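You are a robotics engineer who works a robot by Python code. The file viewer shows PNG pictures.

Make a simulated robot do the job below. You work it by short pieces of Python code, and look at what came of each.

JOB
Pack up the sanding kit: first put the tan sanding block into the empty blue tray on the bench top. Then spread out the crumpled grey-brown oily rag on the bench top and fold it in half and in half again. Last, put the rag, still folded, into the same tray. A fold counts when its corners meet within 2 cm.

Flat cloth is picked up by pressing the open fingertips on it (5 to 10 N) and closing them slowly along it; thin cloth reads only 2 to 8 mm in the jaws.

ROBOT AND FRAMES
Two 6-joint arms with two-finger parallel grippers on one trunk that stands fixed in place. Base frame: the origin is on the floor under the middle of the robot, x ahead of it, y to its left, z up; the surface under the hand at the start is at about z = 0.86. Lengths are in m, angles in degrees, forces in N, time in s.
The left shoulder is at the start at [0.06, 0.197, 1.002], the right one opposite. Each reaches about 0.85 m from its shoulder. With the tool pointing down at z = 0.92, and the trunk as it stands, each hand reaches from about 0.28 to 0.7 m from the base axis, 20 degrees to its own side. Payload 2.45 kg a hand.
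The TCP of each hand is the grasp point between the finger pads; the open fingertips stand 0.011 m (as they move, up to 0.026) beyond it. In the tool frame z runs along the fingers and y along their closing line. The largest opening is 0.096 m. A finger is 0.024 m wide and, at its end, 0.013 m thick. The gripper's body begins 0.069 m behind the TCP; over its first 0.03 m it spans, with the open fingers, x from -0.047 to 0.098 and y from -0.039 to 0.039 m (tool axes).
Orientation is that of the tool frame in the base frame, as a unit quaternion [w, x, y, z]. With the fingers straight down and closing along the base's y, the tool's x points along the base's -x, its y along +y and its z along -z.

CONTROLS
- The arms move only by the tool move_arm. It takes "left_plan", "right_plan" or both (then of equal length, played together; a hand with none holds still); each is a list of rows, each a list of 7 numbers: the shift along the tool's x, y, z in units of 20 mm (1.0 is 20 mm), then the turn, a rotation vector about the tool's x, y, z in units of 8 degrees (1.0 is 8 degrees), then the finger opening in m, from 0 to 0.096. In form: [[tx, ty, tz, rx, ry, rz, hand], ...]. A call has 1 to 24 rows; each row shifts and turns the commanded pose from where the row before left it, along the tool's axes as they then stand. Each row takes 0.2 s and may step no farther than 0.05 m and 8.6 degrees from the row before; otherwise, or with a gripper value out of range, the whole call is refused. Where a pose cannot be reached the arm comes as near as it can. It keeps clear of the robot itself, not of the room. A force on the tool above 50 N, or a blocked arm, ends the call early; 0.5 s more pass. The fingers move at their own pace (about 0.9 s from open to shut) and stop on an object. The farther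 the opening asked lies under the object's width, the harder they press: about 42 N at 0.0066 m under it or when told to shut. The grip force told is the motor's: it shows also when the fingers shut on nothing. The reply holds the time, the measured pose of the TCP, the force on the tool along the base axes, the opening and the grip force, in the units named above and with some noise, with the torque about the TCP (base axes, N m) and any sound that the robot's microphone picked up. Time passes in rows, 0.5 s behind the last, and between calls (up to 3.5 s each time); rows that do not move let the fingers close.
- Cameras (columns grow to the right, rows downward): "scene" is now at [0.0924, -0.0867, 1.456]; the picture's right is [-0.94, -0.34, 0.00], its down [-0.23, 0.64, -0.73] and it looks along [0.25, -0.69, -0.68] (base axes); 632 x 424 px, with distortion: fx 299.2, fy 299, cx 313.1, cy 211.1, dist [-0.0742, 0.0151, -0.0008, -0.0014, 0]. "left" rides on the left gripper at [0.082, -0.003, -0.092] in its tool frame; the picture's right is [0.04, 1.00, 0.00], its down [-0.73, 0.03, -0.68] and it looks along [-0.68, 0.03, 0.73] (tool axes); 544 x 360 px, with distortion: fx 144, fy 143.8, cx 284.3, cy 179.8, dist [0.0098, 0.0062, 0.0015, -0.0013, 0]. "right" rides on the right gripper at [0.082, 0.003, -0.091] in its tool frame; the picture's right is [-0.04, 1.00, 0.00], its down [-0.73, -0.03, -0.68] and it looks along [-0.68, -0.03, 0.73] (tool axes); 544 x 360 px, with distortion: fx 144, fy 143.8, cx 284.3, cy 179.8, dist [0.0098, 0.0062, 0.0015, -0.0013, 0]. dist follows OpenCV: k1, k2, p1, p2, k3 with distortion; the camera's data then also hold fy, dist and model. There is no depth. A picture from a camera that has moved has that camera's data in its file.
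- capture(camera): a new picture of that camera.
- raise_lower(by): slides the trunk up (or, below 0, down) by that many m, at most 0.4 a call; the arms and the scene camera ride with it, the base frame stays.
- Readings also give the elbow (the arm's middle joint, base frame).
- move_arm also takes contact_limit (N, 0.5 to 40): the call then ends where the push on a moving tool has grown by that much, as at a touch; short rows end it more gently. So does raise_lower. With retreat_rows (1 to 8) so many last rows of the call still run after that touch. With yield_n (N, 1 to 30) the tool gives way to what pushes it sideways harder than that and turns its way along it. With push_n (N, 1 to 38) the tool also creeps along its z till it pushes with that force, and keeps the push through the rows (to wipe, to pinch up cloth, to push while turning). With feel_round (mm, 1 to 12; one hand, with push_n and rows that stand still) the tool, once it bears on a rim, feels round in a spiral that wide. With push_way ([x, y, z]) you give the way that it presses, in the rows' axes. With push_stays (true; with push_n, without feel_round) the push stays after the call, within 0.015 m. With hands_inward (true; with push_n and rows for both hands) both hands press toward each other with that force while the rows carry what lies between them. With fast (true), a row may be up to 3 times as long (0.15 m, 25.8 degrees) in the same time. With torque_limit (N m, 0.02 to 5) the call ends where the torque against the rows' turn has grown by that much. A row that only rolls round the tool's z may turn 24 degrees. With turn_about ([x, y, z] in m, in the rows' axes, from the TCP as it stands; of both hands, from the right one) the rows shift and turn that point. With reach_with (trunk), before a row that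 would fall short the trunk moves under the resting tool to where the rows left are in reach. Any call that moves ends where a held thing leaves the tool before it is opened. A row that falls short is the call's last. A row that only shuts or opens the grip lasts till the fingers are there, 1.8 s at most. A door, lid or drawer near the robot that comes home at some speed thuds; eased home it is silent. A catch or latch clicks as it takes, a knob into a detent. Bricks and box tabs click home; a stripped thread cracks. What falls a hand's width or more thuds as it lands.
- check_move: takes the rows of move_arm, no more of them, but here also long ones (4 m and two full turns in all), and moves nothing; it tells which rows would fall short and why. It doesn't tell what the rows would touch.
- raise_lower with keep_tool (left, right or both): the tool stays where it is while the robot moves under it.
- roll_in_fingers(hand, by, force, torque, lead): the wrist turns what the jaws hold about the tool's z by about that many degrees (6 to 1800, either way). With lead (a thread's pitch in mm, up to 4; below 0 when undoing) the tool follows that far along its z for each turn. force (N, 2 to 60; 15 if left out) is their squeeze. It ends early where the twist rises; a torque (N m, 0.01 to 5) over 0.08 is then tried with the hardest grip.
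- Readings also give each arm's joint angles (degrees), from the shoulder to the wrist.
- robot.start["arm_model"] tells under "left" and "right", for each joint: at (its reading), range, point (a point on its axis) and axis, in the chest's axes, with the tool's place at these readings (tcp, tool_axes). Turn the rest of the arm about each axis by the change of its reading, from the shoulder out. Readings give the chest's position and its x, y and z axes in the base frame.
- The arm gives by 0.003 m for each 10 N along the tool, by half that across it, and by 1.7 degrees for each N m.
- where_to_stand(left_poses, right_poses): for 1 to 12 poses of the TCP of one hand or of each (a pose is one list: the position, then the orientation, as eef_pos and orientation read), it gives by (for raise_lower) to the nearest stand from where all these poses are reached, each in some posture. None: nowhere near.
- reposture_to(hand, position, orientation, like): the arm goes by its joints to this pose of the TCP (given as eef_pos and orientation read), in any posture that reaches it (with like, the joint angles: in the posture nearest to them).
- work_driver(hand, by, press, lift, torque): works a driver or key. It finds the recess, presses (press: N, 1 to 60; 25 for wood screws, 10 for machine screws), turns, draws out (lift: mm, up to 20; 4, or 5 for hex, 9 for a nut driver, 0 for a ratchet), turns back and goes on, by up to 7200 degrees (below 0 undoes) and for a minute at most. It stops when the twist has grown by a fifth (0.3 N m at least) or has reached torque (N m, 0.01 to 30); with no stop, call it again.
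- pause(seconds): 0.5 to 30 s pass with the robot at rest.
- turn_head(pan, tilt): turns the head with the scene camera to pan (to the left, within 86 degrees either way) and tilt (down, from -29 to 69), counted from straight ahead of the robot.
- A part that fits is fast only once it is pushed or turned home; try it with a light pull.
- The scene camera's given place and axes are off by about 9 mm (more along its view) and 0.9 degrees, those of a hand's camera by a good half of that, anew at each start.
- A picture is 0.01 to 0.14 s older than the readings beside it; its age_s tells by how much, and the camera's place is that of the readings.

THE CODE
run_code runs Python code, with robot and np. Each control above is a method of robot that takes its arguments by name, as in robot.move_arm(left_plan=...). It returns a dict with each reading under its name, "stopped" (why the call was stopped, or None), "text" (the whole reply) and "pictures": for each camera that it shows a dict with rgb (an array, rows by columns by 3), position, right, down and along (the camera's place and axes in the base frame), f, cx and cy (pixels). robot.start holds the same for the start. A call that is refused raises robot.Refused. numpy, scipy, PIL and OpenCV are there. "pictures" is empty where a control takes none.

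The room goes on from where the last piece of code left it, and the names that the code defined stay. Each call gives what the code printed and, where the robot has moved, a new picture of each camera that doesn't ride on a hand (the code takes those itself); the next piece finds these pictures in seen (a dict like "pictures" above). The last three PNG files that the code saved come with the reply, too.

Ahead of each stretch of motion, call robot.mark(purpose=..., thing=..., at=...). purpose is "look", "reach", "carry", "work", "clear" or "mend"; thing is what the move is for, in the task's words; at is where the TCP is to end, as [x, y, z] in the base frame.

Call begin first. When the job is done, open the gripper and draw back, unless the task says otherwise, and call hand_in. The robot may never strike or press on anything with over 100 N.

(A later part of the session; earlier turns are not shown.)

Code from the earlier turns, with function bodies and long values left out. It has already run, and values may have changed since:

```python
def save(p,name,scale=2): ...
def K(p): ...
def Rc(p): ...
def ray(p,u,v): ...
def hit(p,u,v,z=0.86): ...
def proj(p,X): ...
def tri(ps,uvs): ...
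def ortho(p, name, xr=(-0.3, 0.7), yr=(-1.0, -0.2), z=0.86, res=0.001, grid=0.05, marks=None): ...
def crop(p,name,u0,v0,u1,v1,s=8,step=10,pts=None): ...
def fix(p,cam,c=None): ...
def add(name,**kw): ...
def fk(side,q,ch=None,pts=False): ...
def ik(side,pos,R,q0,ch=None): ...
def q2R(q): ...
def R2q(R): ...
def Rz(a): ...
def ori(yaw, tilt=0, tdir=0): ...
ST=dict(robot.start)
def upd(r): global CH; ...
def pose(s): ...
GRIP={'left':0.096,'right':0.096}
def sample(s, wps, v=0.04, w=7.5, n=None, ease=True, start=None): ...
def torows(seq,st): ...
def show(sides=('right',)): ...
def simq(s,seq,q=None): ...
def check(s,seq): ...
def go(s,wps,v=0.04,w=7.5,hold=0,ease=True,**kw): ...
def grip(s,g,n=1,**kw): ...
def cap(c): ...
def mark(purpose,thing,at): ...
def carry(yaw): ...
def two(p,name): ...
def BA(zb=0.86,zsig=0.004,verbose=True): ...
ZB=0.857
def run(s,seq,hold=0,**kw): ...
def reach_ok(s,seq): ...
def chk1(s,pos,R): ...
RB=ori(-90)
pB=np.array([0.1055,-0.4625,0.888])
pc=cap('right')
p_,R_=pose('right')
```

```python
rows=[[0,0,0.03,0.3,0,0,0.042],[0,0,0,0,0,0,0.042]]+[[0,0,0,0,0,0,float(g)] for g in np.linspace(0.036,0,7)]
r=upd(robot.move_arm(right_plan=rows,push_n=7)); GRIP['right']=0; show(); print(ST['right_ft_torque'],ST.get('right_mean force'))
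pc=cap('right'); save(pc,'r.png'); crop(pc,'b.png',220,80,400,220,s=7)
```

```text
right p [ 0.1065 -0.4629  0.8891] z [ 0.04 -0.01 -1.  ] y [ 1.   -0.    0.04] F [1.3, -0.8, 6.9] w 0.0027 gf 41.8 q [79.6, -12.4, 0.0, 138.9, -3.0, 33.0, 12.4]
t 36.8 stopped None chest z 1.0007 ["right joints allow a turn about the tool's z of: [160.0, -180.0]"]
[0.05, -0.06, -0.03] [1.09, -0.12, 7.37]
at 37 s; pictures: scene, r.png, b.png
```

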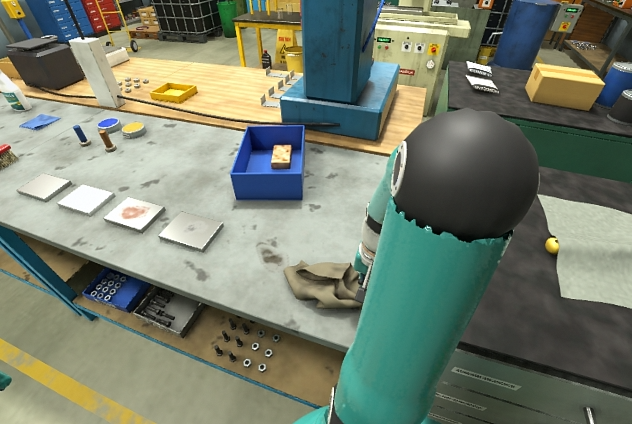

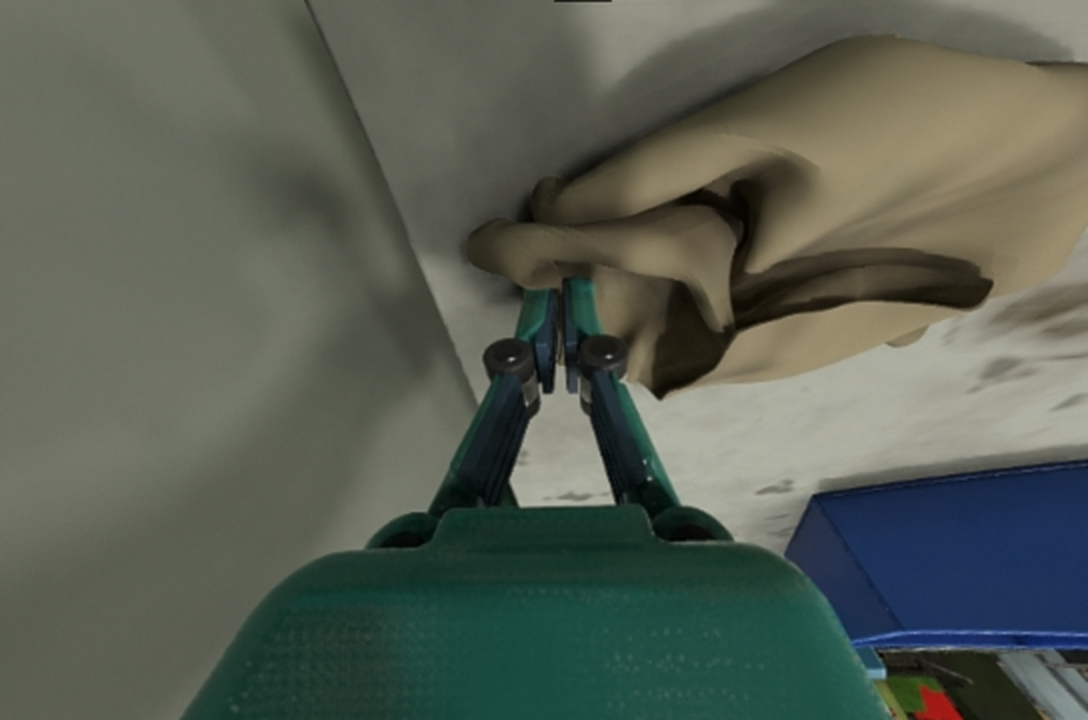

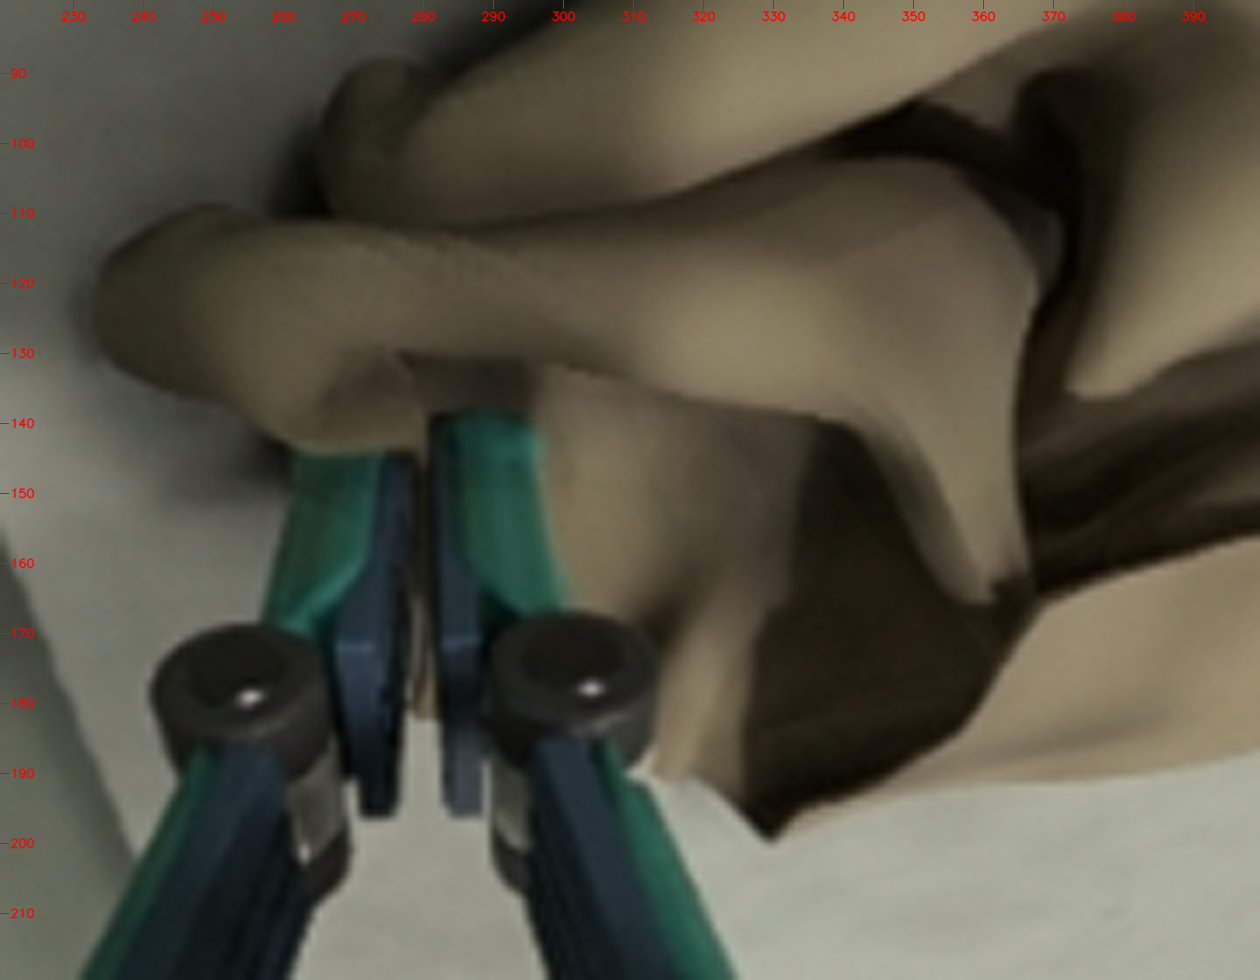

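```python
p0,_=pose('right')
top=np.array([0.34,-0.46,1.30])
sq=sample('right',[(p0+[0.012,0,0.06],ori(-88,3,-88),0),([0.21,-0.46,1.11],ori(-68,16,-68),0),(top,ori(-45,30,-45),0)],v=0.035)
print(np.round(simq('right',sq)[::3]))
mark('work','grey-brown oily rag',top)
if reach_ok('right',sq): run('right',sq,hold=2)
pc=cap('right'); save(pc,'r.png'); pl=cap('left'); save(pl,'l.png'); ps=cap('scene'); save(ps,'s.png')
```

```text
[[ 78. -15.   0. 138.  -5.  36.  15.   0.]
 [ 64. -27.   0. 130. -13.  53.  23.   0.]
 [ 41. -29.   0. 118. -23.  67.  34.   0.]
 [ 21. -25.   0. 102. -30.  79.  38.   0.]
 [  8. -17.   0.  82. -36.  89.  33.   0.]
 [  2.  -9.   0.  65. -38.  94.  26.   0.]]
right p [ 0.343  -0.4595  1.2948] z [ 0.35 -0.35 -0.87] y [0.71 0.71 0.  ] F [0.3, 0.5, -0.2] w 0.0022 gf 41.5 q [1.9, -8.8, 0.0, 65.7, -37.8, 93.9, 26.2]
t 40.5 stopped None chest z 1.0007 ["right joints allow a turn about the tool's z of: [140.0, -190.0]"]
at 42 s; pictures: scene, r.png, l.png, s.png
```

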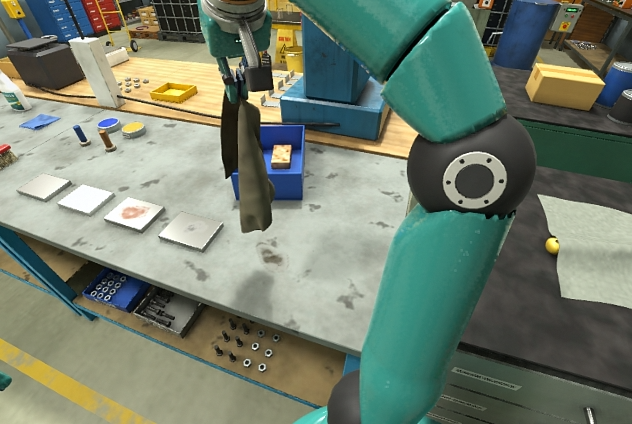

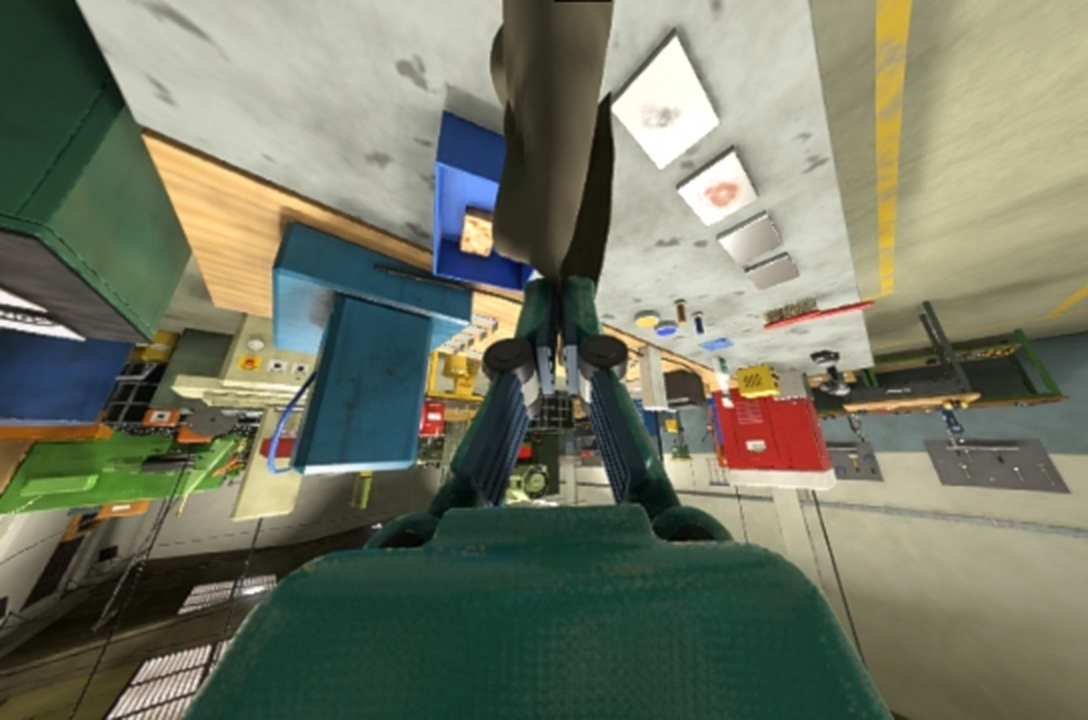

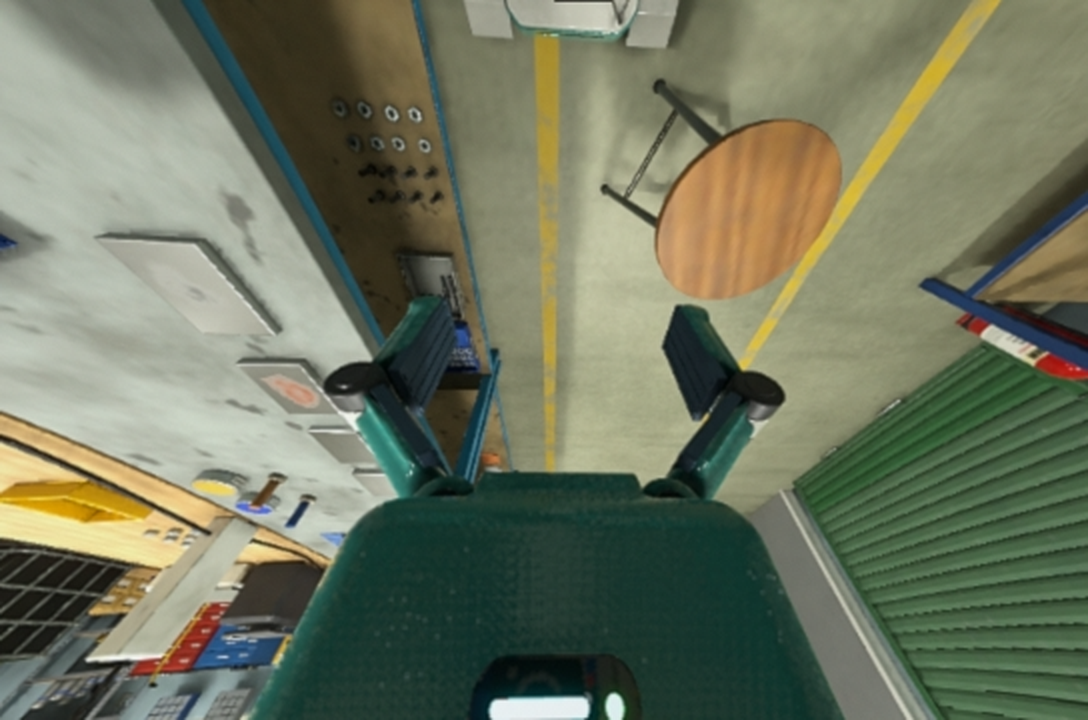

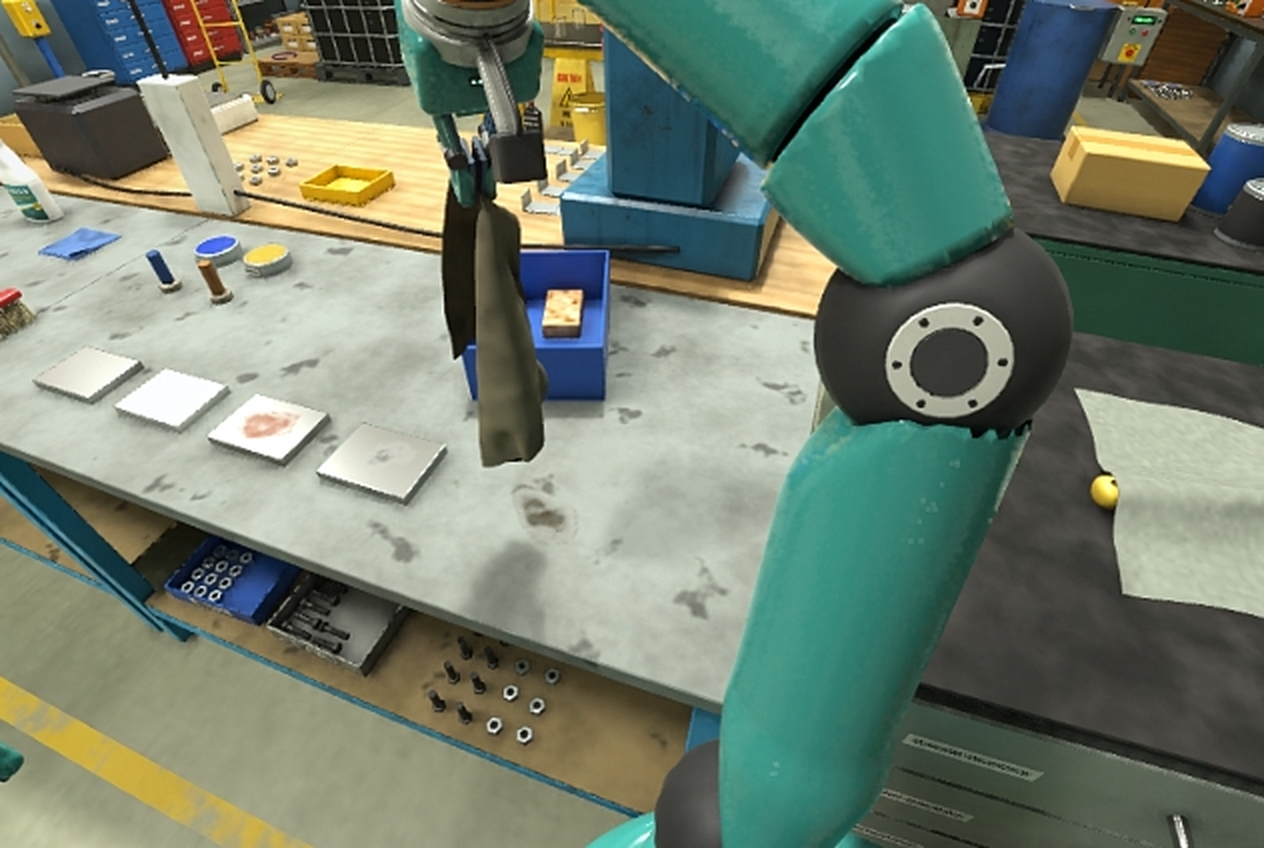

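```python
def gam(p,g=0.6):
    q=dict(p); q['rgb']=(255*(np.asarray(p['rgb'])/255.)**g).astype(np.uint8); return q
def avg(c,n=4):
    ims=[]
    for i in range(n): p=cap(c); ims.append(np.asarray(p['rgb']).astype(float))
    p=dict(p); p['rgb']=np.mean(ims,0).astype(np.uint8); return p
ps=avg('scene'); pc=avg('right')
crop(gam(ps),'a.png',195,70,300,245,s=7); crop(gam(pc),'b.png',220,0,340,170,s=7)
p_,R_=pose('right'); tip=p_+R_[:,2]*0.026
for L in (0,0.1,0.2,0.25,0.3,0.35,0.4): print(L,np.round(proj(ps,tip-[0,0,L]),0),np.round(proj(pc,tip-[0,0,L]),0))
```

```text
0 [[236.  93.]] [[280. 149.]]
0.1 [[247. 150.]] [[278.  68.]]
0.2 [[255. 194.]] [[277.  11.]]
0.25 [[258. 213.]] [[276. -12.]]
0.3 [[261. 229.]] [[275. -33.]]
0.35 [[264. 244.]] [[275. -52.]]
0.4 [[267. 258.]] [[274. -70.]]
at 47 s; pictures: a.png, b.png
```

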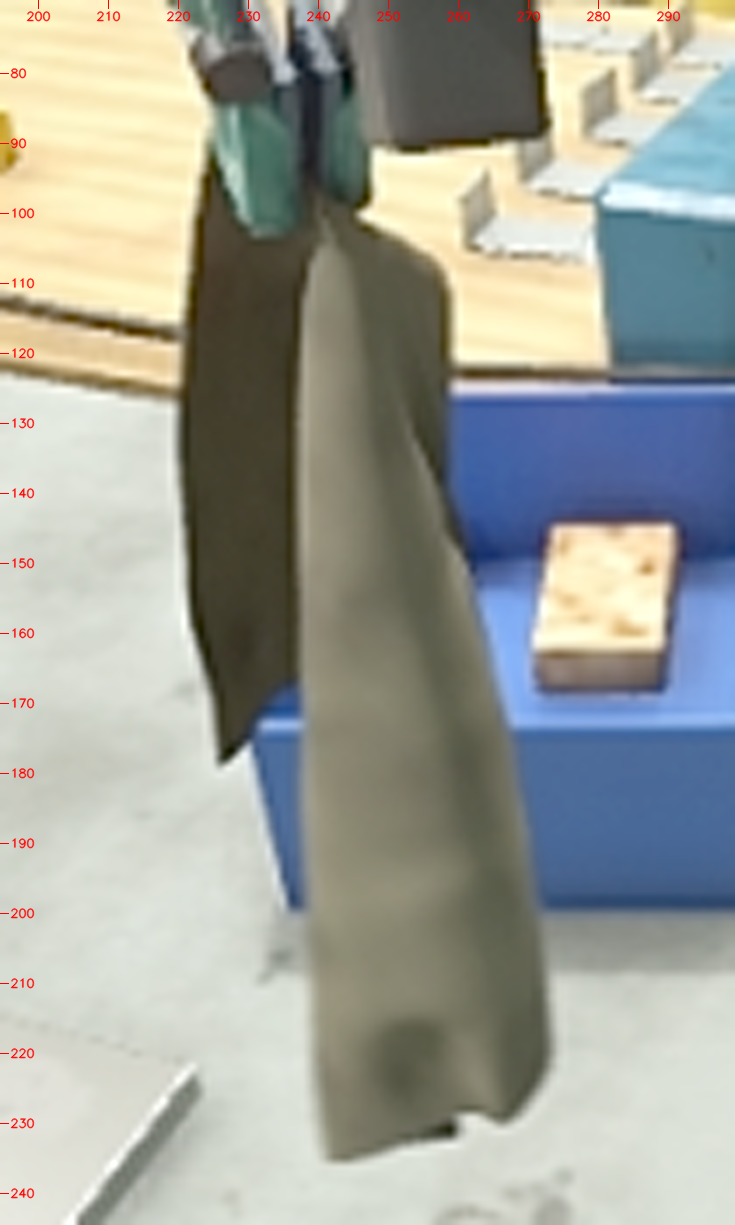

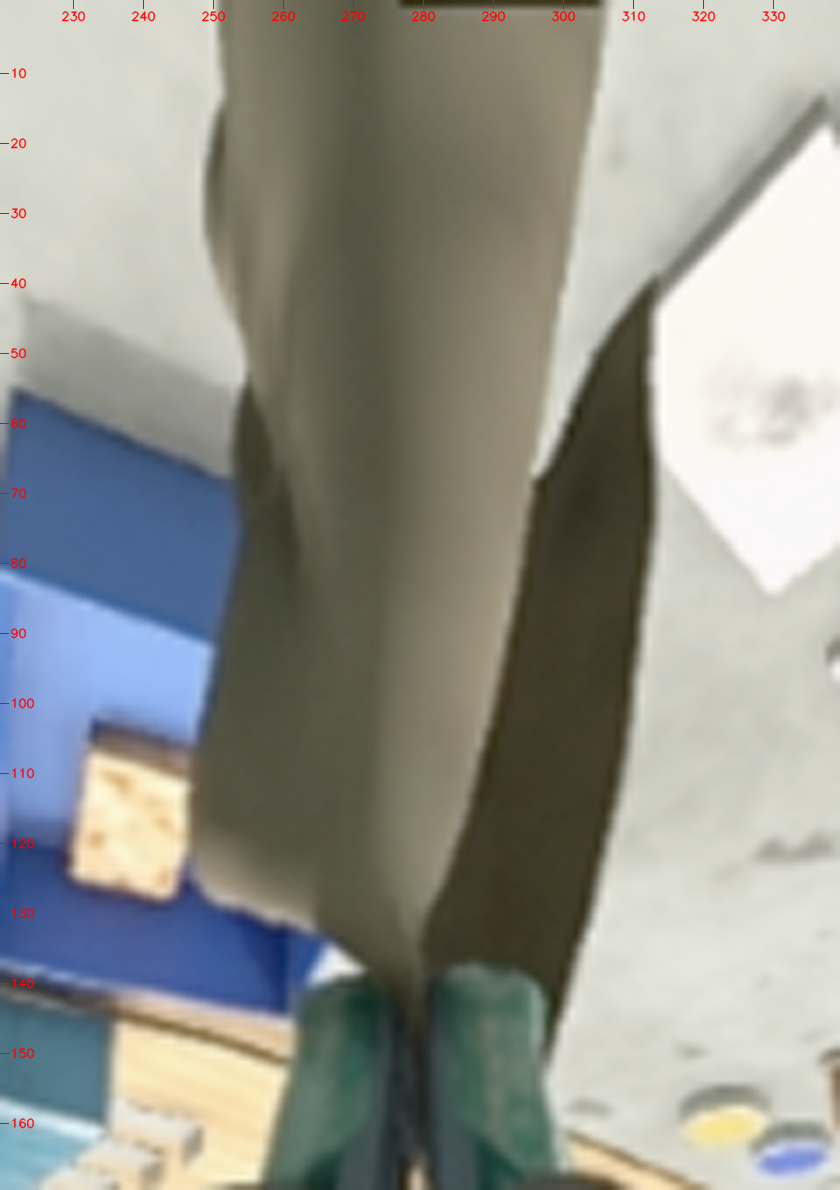

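```python
for n,a,b in [('A',(226,179),(313.5,38.5)),('Aspot',(229,161),(303,68)),('shoulder',(258,109),(248,126))]:
    X,e=tri([ps,pc],[a,b]); print(n,np.round(X,3),np.round(e,4),'tool-h',np.round((Rz(-45).T@(X-tip)),3),np.linalg.norm(X-tip))
for uv in [(242,235),(259,232),(268,230),(273,222)]:
    print(uv,[ (z,np.round(Rz(-45).T@(hit(ps,*uv,tip[2]-z)-tip),3)[:2].tolist()) for z in (0.22,0.26,0.3,0.34,0.38)])
ortho(ps,'o_scene.png',xr=(0.0,0.65),yr=(-0.8,-0.3),z=ZB,res=0.0007)
```

```text
A [ 0.386 -0.439  1.123] [0.0011 0.0011] tool-h [ 0.003  0.044 -0.15 ] 0.15597198040295504
Aspot [ 0.387 -0.459  1.148] [0.0003 0.0003] tool-h [ 0.018  0.031 -0.124] 0.12893939791280176
shoulder [ 0.34  -0.505  1.232] [0.0005 0.0005] tool-h [ 0.017 -0.035 -0.04 ] 0.05568499964186262
(242, 235) [(0.22, [-0.073, 0.05]), (0.26, [-0.035, 0.046]), (0.3, [0.003, 0.042]), (0.34, [0.04, 0.039]), (0.38, [0.078, 0.035])]
(259, 232) [(0.22, [-0.079, 0.02]), (0.26, [-0.042, 0.014]), (0.3, [-0.005, 0.007]), (0.34, [0.032, 0.0]), (0.38, [0.069, -0.007])]
(268, 230) [(0.22, [-0.082, 0.004]), (0.26, [-0.045, -0.004]), (0.3, [-0.008, -0.013]), (0.34, [0.029, -0.021]), (0.38, [0.066, -0.029])]
(273, 222) [(0.22, [-0.067, -0.011]), (0.26, [-0.028, -0.021]), (0.3, [0.01, -0.031]), (0.34, [0.048, -0.041]), (0.38, [0.087, -0.051])]
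at 47 s; pictures: o_scene.png
```

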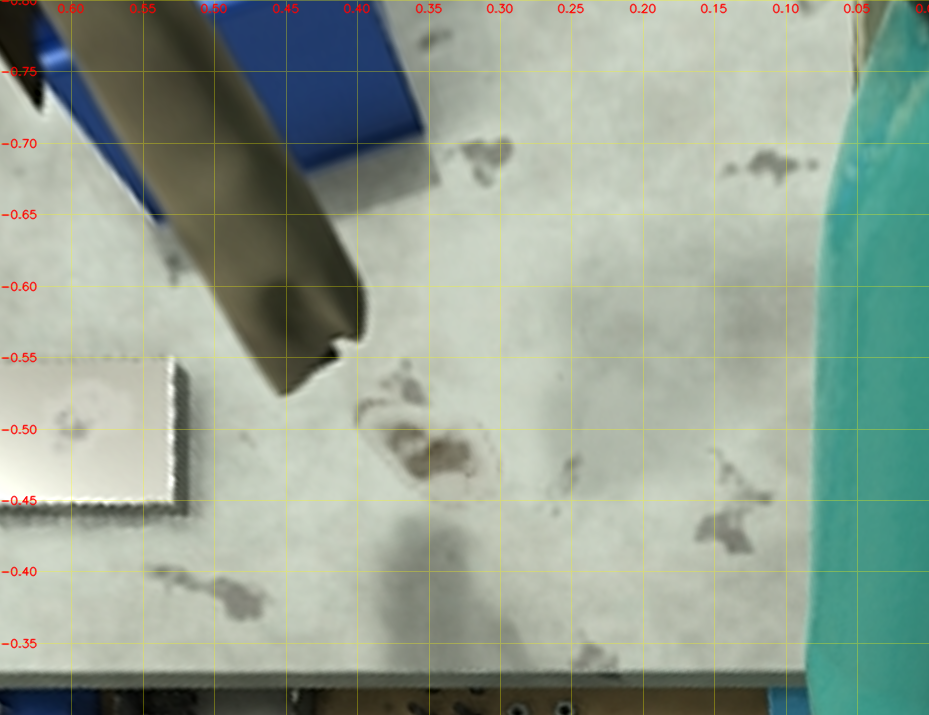

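```python
h=57; dh=np.array([np.cos(np.radians(h)),np.sin(np.radians(h)),0]); yw=h-180
S0=np.array([0.165,-0.70,ZB])
def tcp(tipp,R,off=0.026): return np.array(tipp)-R[:,2]*off
wps=[]
Ra=ori(yw,30,yw)
w1=[(tcp([0.24,-0.62,1.25],ori(-90,30,-90)),ori(-90,30,-90),0),(tcp(S0-0.01*dh+[0,0,0.35],Ra),Ra,0)]
w2=[]
for s_,z_,tl in [(0.04,0.295,31),(0.11,0.225,36),(0.19,0.15,43),(0.27,0.08,51),(0.33,0.04,57),(0.365,0.03,60)]:
    Rr=ori(yw,tl,yw); w2.append((tcp(S0+s_*dh+[0,0,z_],Rr),Rr,0))
sq1=sample('right',w1,v=0.03,w=7)
sq2=sample('right',w2,v=0.025,start=sq1[-1][:2])
Q=simq('right',sq1+sq2)
for (p,R,g),q in list(zip(sq1+sq2,Q))[::2]: print(np.round(p,3),np.round(q))
print(len(sq1),len(sq2),reach_ok('right',sq1+sq2))
```

```text
[ 0.334 -0.473  1.294] [  4.  -9.   0.  66. -38.  94.  28.   0.]
[ 0.303 -0.519  1.29 ] [ 14.  -9.   0.  64. -40.  93.  32.   0.]
[ 0.272 -0.563  1.283] [ 24.  -7.   0.  62. -40.  93.  36.   0.]
[ 0.242 -0.605  1.273] [ 34.  -4.   0.  57. -39.  92.  41.   0.]
[ 0.212 -0.644  1.26 ] [ 43.   0.   0.  52. -39.  93.  46.   0.]
[ 0.182 -0.68   1.24 ] [ 51.   6.   0.  45. -39.  95.  52.   0.]
[ 0.167 -0.697  1.23 ] [ 55.  10.   0.  40. -39.  97.  55.   0.]
[ 0.181 -0.676  1.201] [ 51.   4.   0.  58. -41.  89.  64.   0.]
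[ 0.199 -0.647  1.165] [ 46.  -1.   0.  75. -44.  83.  76.   0.]
[ 0.218 -0.618  1.129] [ 40.  -3.   0.  88. -50.  80.  88.   0.]
[ 0.238 -0.588  1.095] [ 34.  -4.   0.  98. -55.  79. 101.   0.]
[ 0.258 -0.558  1.061] [ 28.  -1.   0. 106. -59.  79. 113.   0.]
[ 0.277 -0.527  1.027] [ 23.   3.   0. 112. -62.  80. 125.   0.]
[ 0.297 -0.496  0.993] [ 18.   9.   0. 116. -64.  82. 137.   0.]
[ 0.318 -0.465  0.961] [ 13.  17.   0. 117. -65.  84. 147.   0.]
[ 0.339 -0.431  0.93 ] [  9.  26.   0. 116. -64.  86. 156.   0.]
[ 0.363 -0.395  0.907] [  4.  35.   0. 112. -62.  90. 161.   0.]
[ 0.376 -0.375  0.9  ] [  2.  39.   0. 109. -60.  93. 163.   0.]
13 22 True
at 47 s; pictures: scene
```

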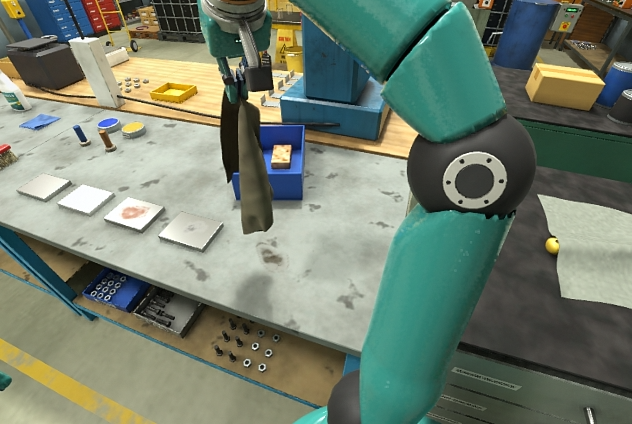

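```python
mark('work','grey-brown oily rag',sq1[-1][0])
run('right',sq1,hold=1)
pc=avg('right',2); save(gam(pc),'r.png'); ps=avg('scene',2); save(gam(ps),'s.png')
```

```text
right p [ 0.1648 -0.6977  1.2313] z [-0.27 -0.42 -0.86] y [ 0.84 -0.54 -0.  ] F [-0.1, -0.9, -0.3] w 0.0022 gf 41.5 q [54.9, 10.9, 0.0, 38.0, -38.9, 97.4, 53.8]
t 50.1 stopped None chest z 1.0007 ["right joints allow a turn about the tool's z of: [110.0, -220.0]"]
at 51 s; pictures: scene, r.png, s.png
```

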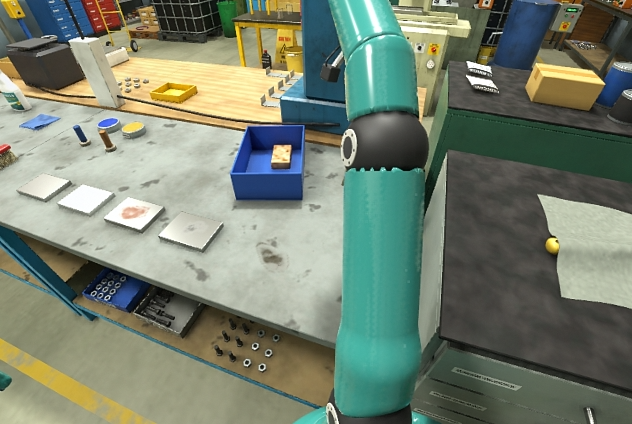

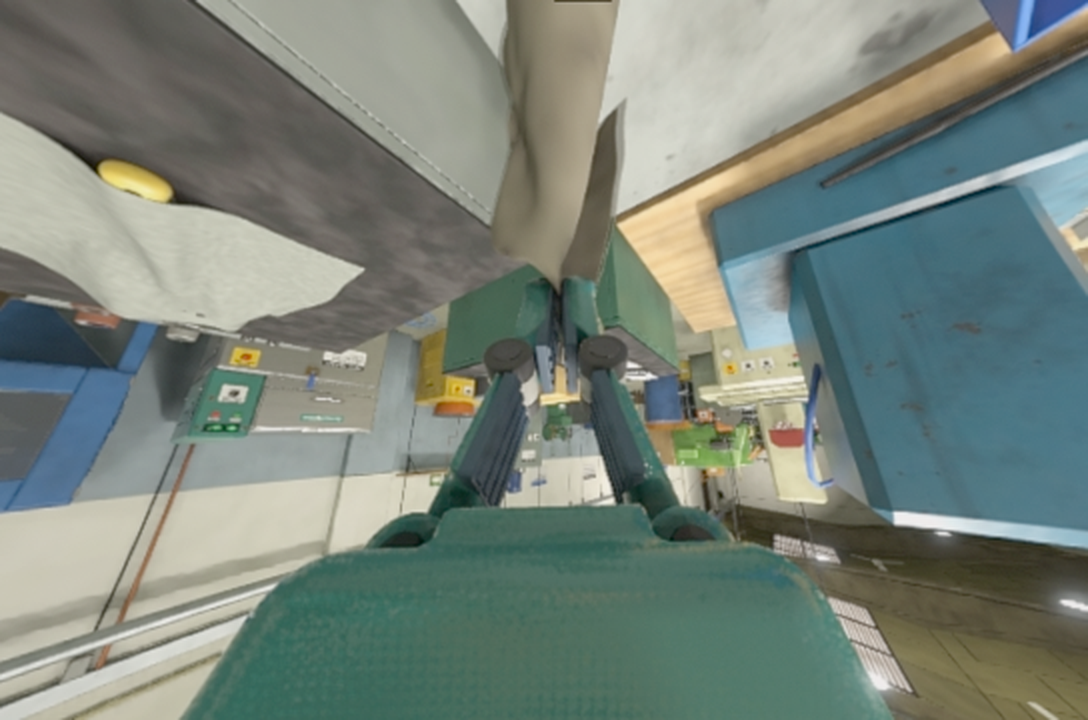

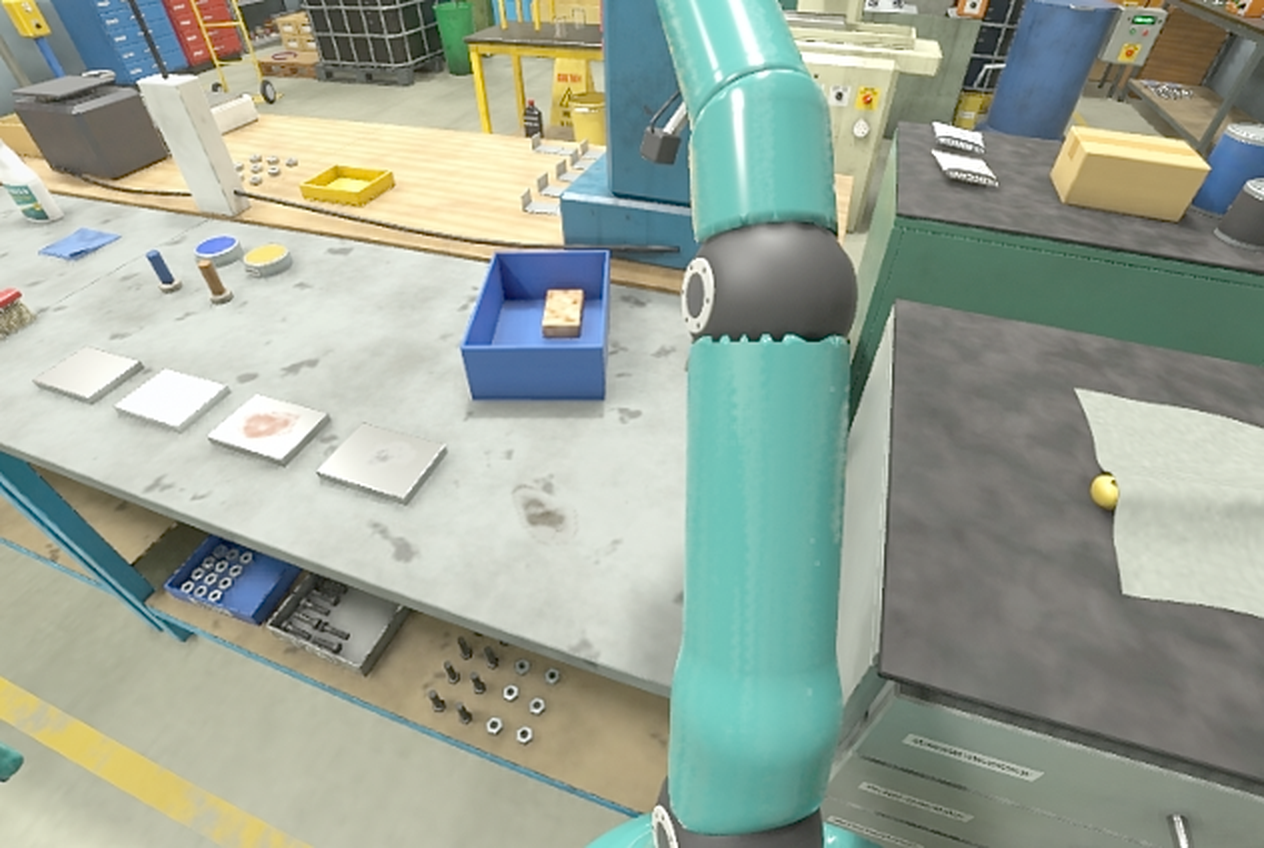

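```python
w2=[]
for s_,z_,tl in [(0.04,0.295,31),(0.11,0.225,36),(0.19,0.15,43),(0.27,0.085,50),(0.33,0.048,56),(0.362,0.034,59)]:
    Rr=ori(yw,tl,yw); w2.append((tcp(S0+s_*dh+[0,0,z_],Rr),Rr,0))
sq2=sample('right',w2,v=0.025)
mark('work','grey-brown oily rag',sq2[-1][0])
if reach_ok('right',sq2): run('right',sq2)
pc=avg('right',2); save(gam(pc,0.8),'r.png'); ps=avg('scene',2); save(ps,'s.png')
```

```text
right p [ 0.3772 -0.3776  0.9069] z [-0.47 -0.72 -0.52] y [ 0.84 -0.55  0.  ] F [0.5, 0.5, -0.7] w 0.0022 gf 42.4 q [1.8, 37.2, 0.0, 109.1, -60.1, 92.4, 161.6]
t 55.9 stopped None chest z 1.0007 ["right joints allow a turn about the tool's z of: [10.0, -330.0]"]
at 56 s; pictures: scene, r.png, s.png
```

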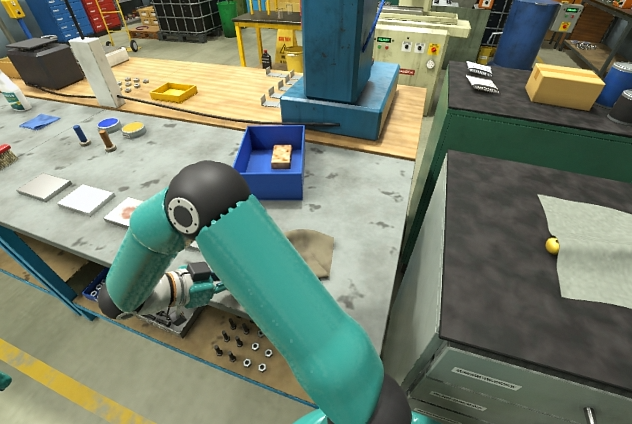

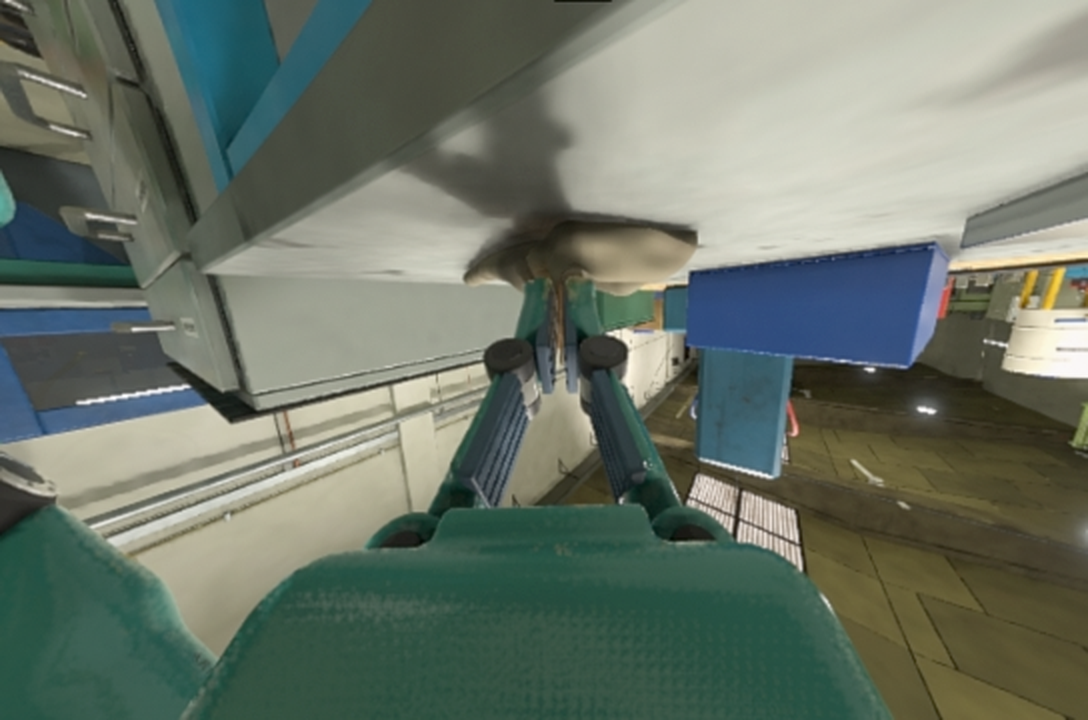

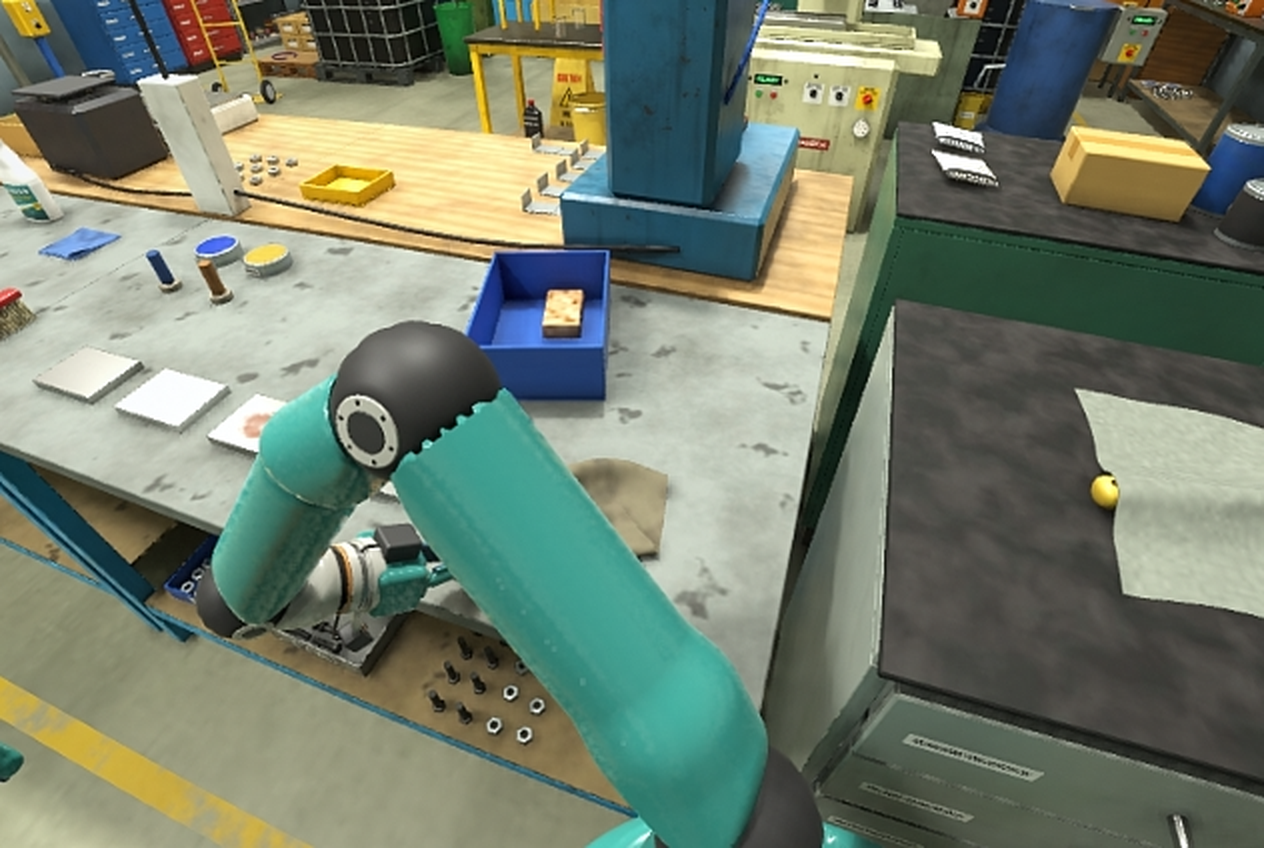

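```python
p0,Rn=pose('right')
view=np.array([0.26,-0.47,1.09])
mark('clear','grey-brown oily rag',view)
grip('right',0.04)
sq=sample('right',[(p0-Rn[:,2]*0.03+[0,0,0.03],ori(yw,55,yw),0.05),([0.34,-0.41,1.03],ori(-112,25,-112),0.07),(view,ori(-95,8,85),0.08)],v=0.04,w=8)
print(np.round(simq('right',sq)[::2]))
if reach_ok('right',sq): run('right',sq)
def look(xr=(0.03,0.55),yr=(-0.76,-0.3),z=None,marks=None,n=2):
    global pc,ps
    z=ZB+0.004 if z is None else z
    pc=avg('right',n); ps=avg('scene',n); save(pc,'r.png')
    ortho(pc,'o_right.png',xr=xr,yr=yr,z=z,res=(xr[1]-xr[0])/1100,marks=marks); ortho(ps,'o_scene.png',xr=xr,yr=yr,z=z,res=(xr[1]-xr[0])/1100,marks=marks)
look()
```

```text
right p [ 0.3777 -0.3777  0.9071] z [-0.47 -0.72 -0.52] y [ 0.84 -0.55  0.  ] F [0.1, 0.2, 0.3] w 0.0399 gf 0.1 q [1.8, 37.3, 0.0, 108.9, -60.1, 92.5, 161.5]
t 56.9 stopped None chest z 1.0007 ["right joints allow a turn about the tool's z of: [10.0, -330.0]"]
[[ -1.  36.   0. 107. -58.  94. 159.   0.]
 [ -3.  24.   0. 107. -54.  91. 148.   0.]
 [  3.   8.   0. 111. -50.  82. 132.   0.]
 [ 12.  -3.   0. 110. -40.  76. 109.   0.]
 [ 26.  -9.   0. 104. -24.  77.  80.   0.]
 [ 40.  -9.   0.  96. -11.  84.  56.   0.]]
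right p [ 0.2578 -0.4699  1.0902] z [ 0.02  0.14 -0.99] y [ 1.   -0.09  0.  ] F [0.5, -0.9, -0.7] w 0.083 gf 0.8 q [42.7, -9.1, 0.0, 94.3, -8.1, 85.8, 52.2]
t 60.0 stopped None chest z 1.0007 ["right joints allow a turn about the tool's z of: [120.0, -220.0]"]
at 60 s; pictures: scene, r.png, o_right.png, o_scene.png
```

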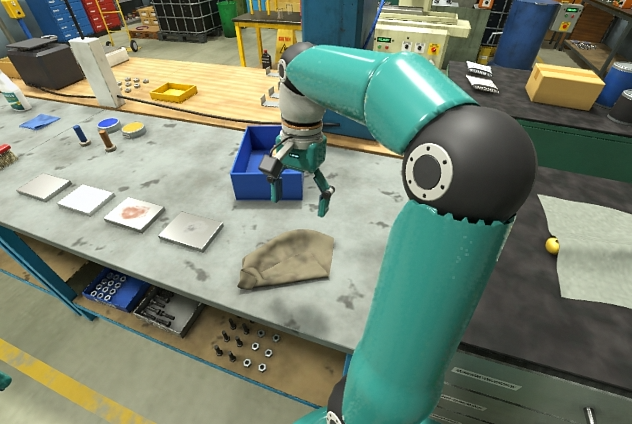

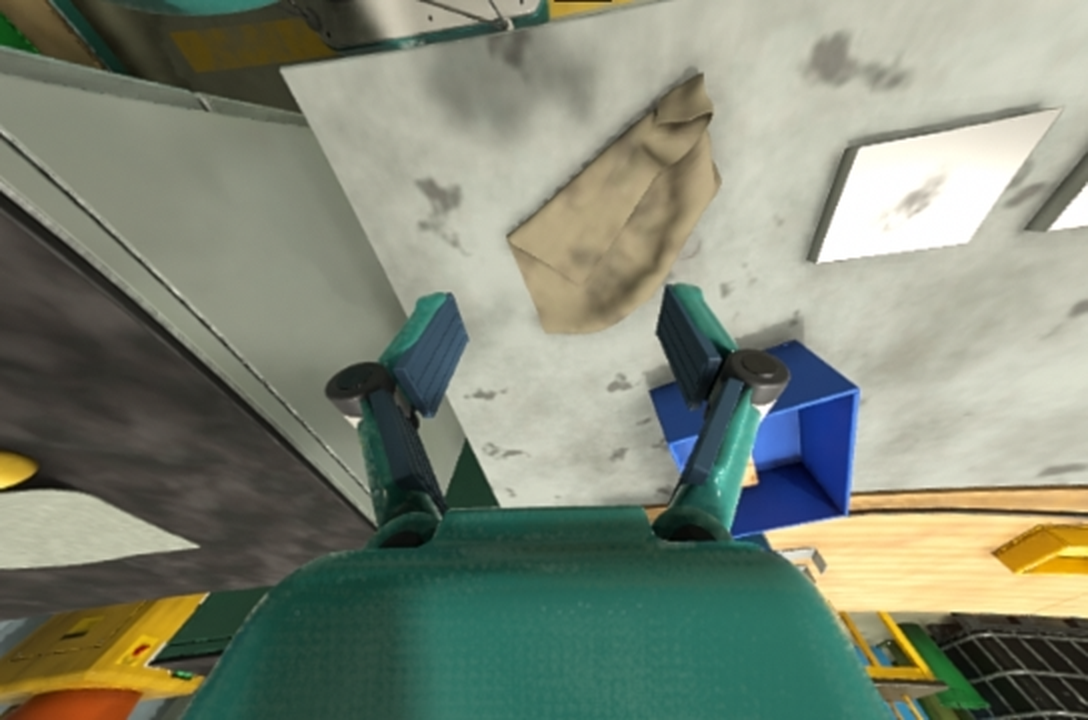

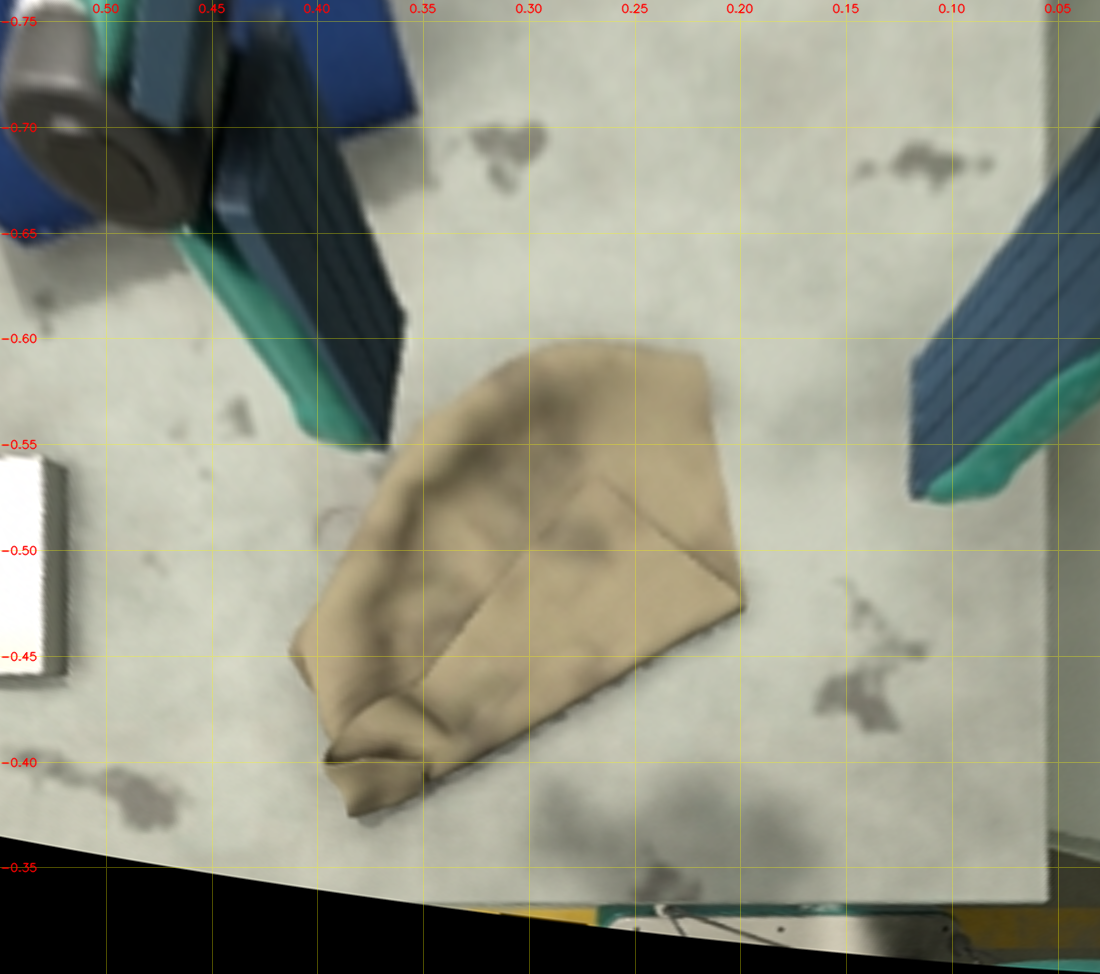

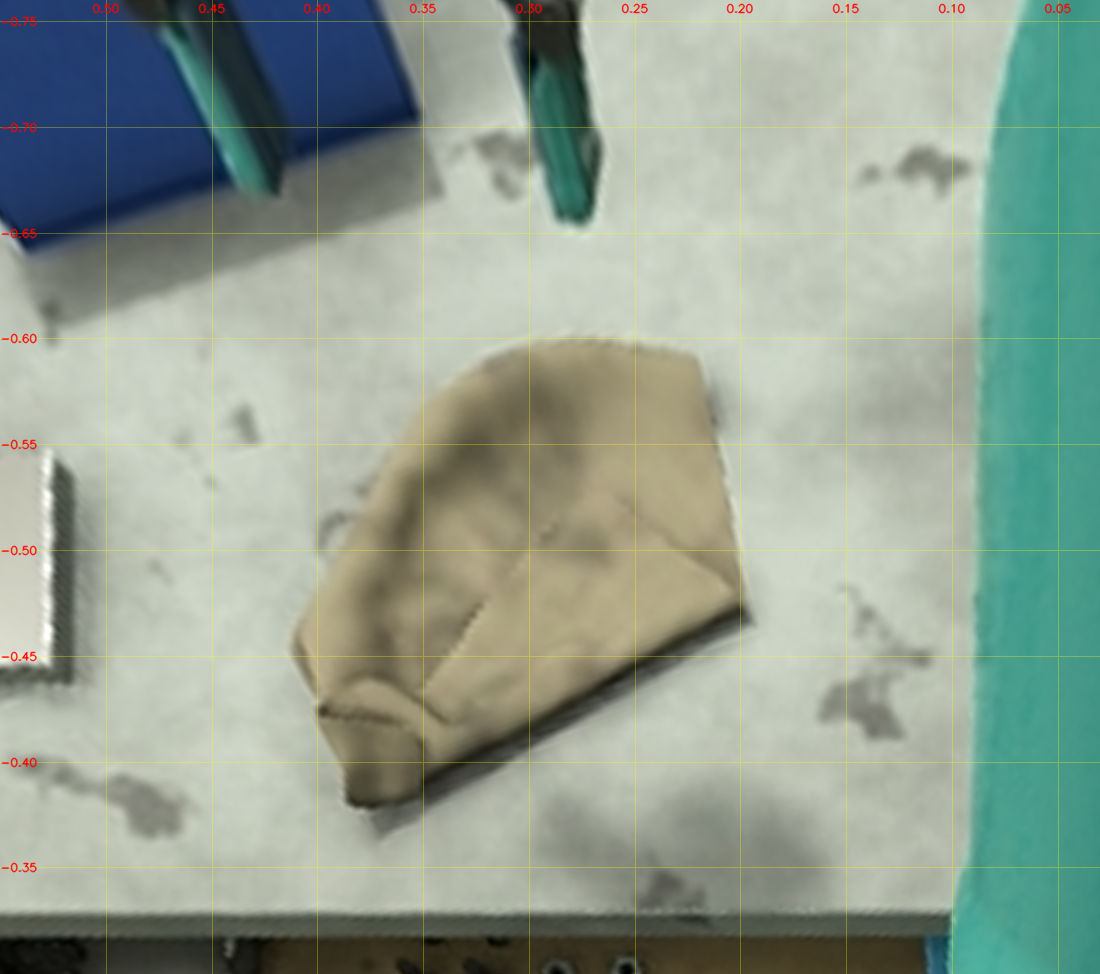

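```python
def enh(p,lo=60,hi=215):
    q=dict(p); q['rgb']=np.clip((np.asarray(p['rgb']).astype(float)-lo)*255/(hi-lo),0,255).astype(np.uint8); return q
pc=avg('right',6); ps=avg('scene',6)
crop(enh(ps,30),'a.png',228,220,345,298,s=10); crop(enh(pc,30),'b.png',245,28,372,175,s=8)
```

```text
at 60 s; pictures: a.png, b.png
```

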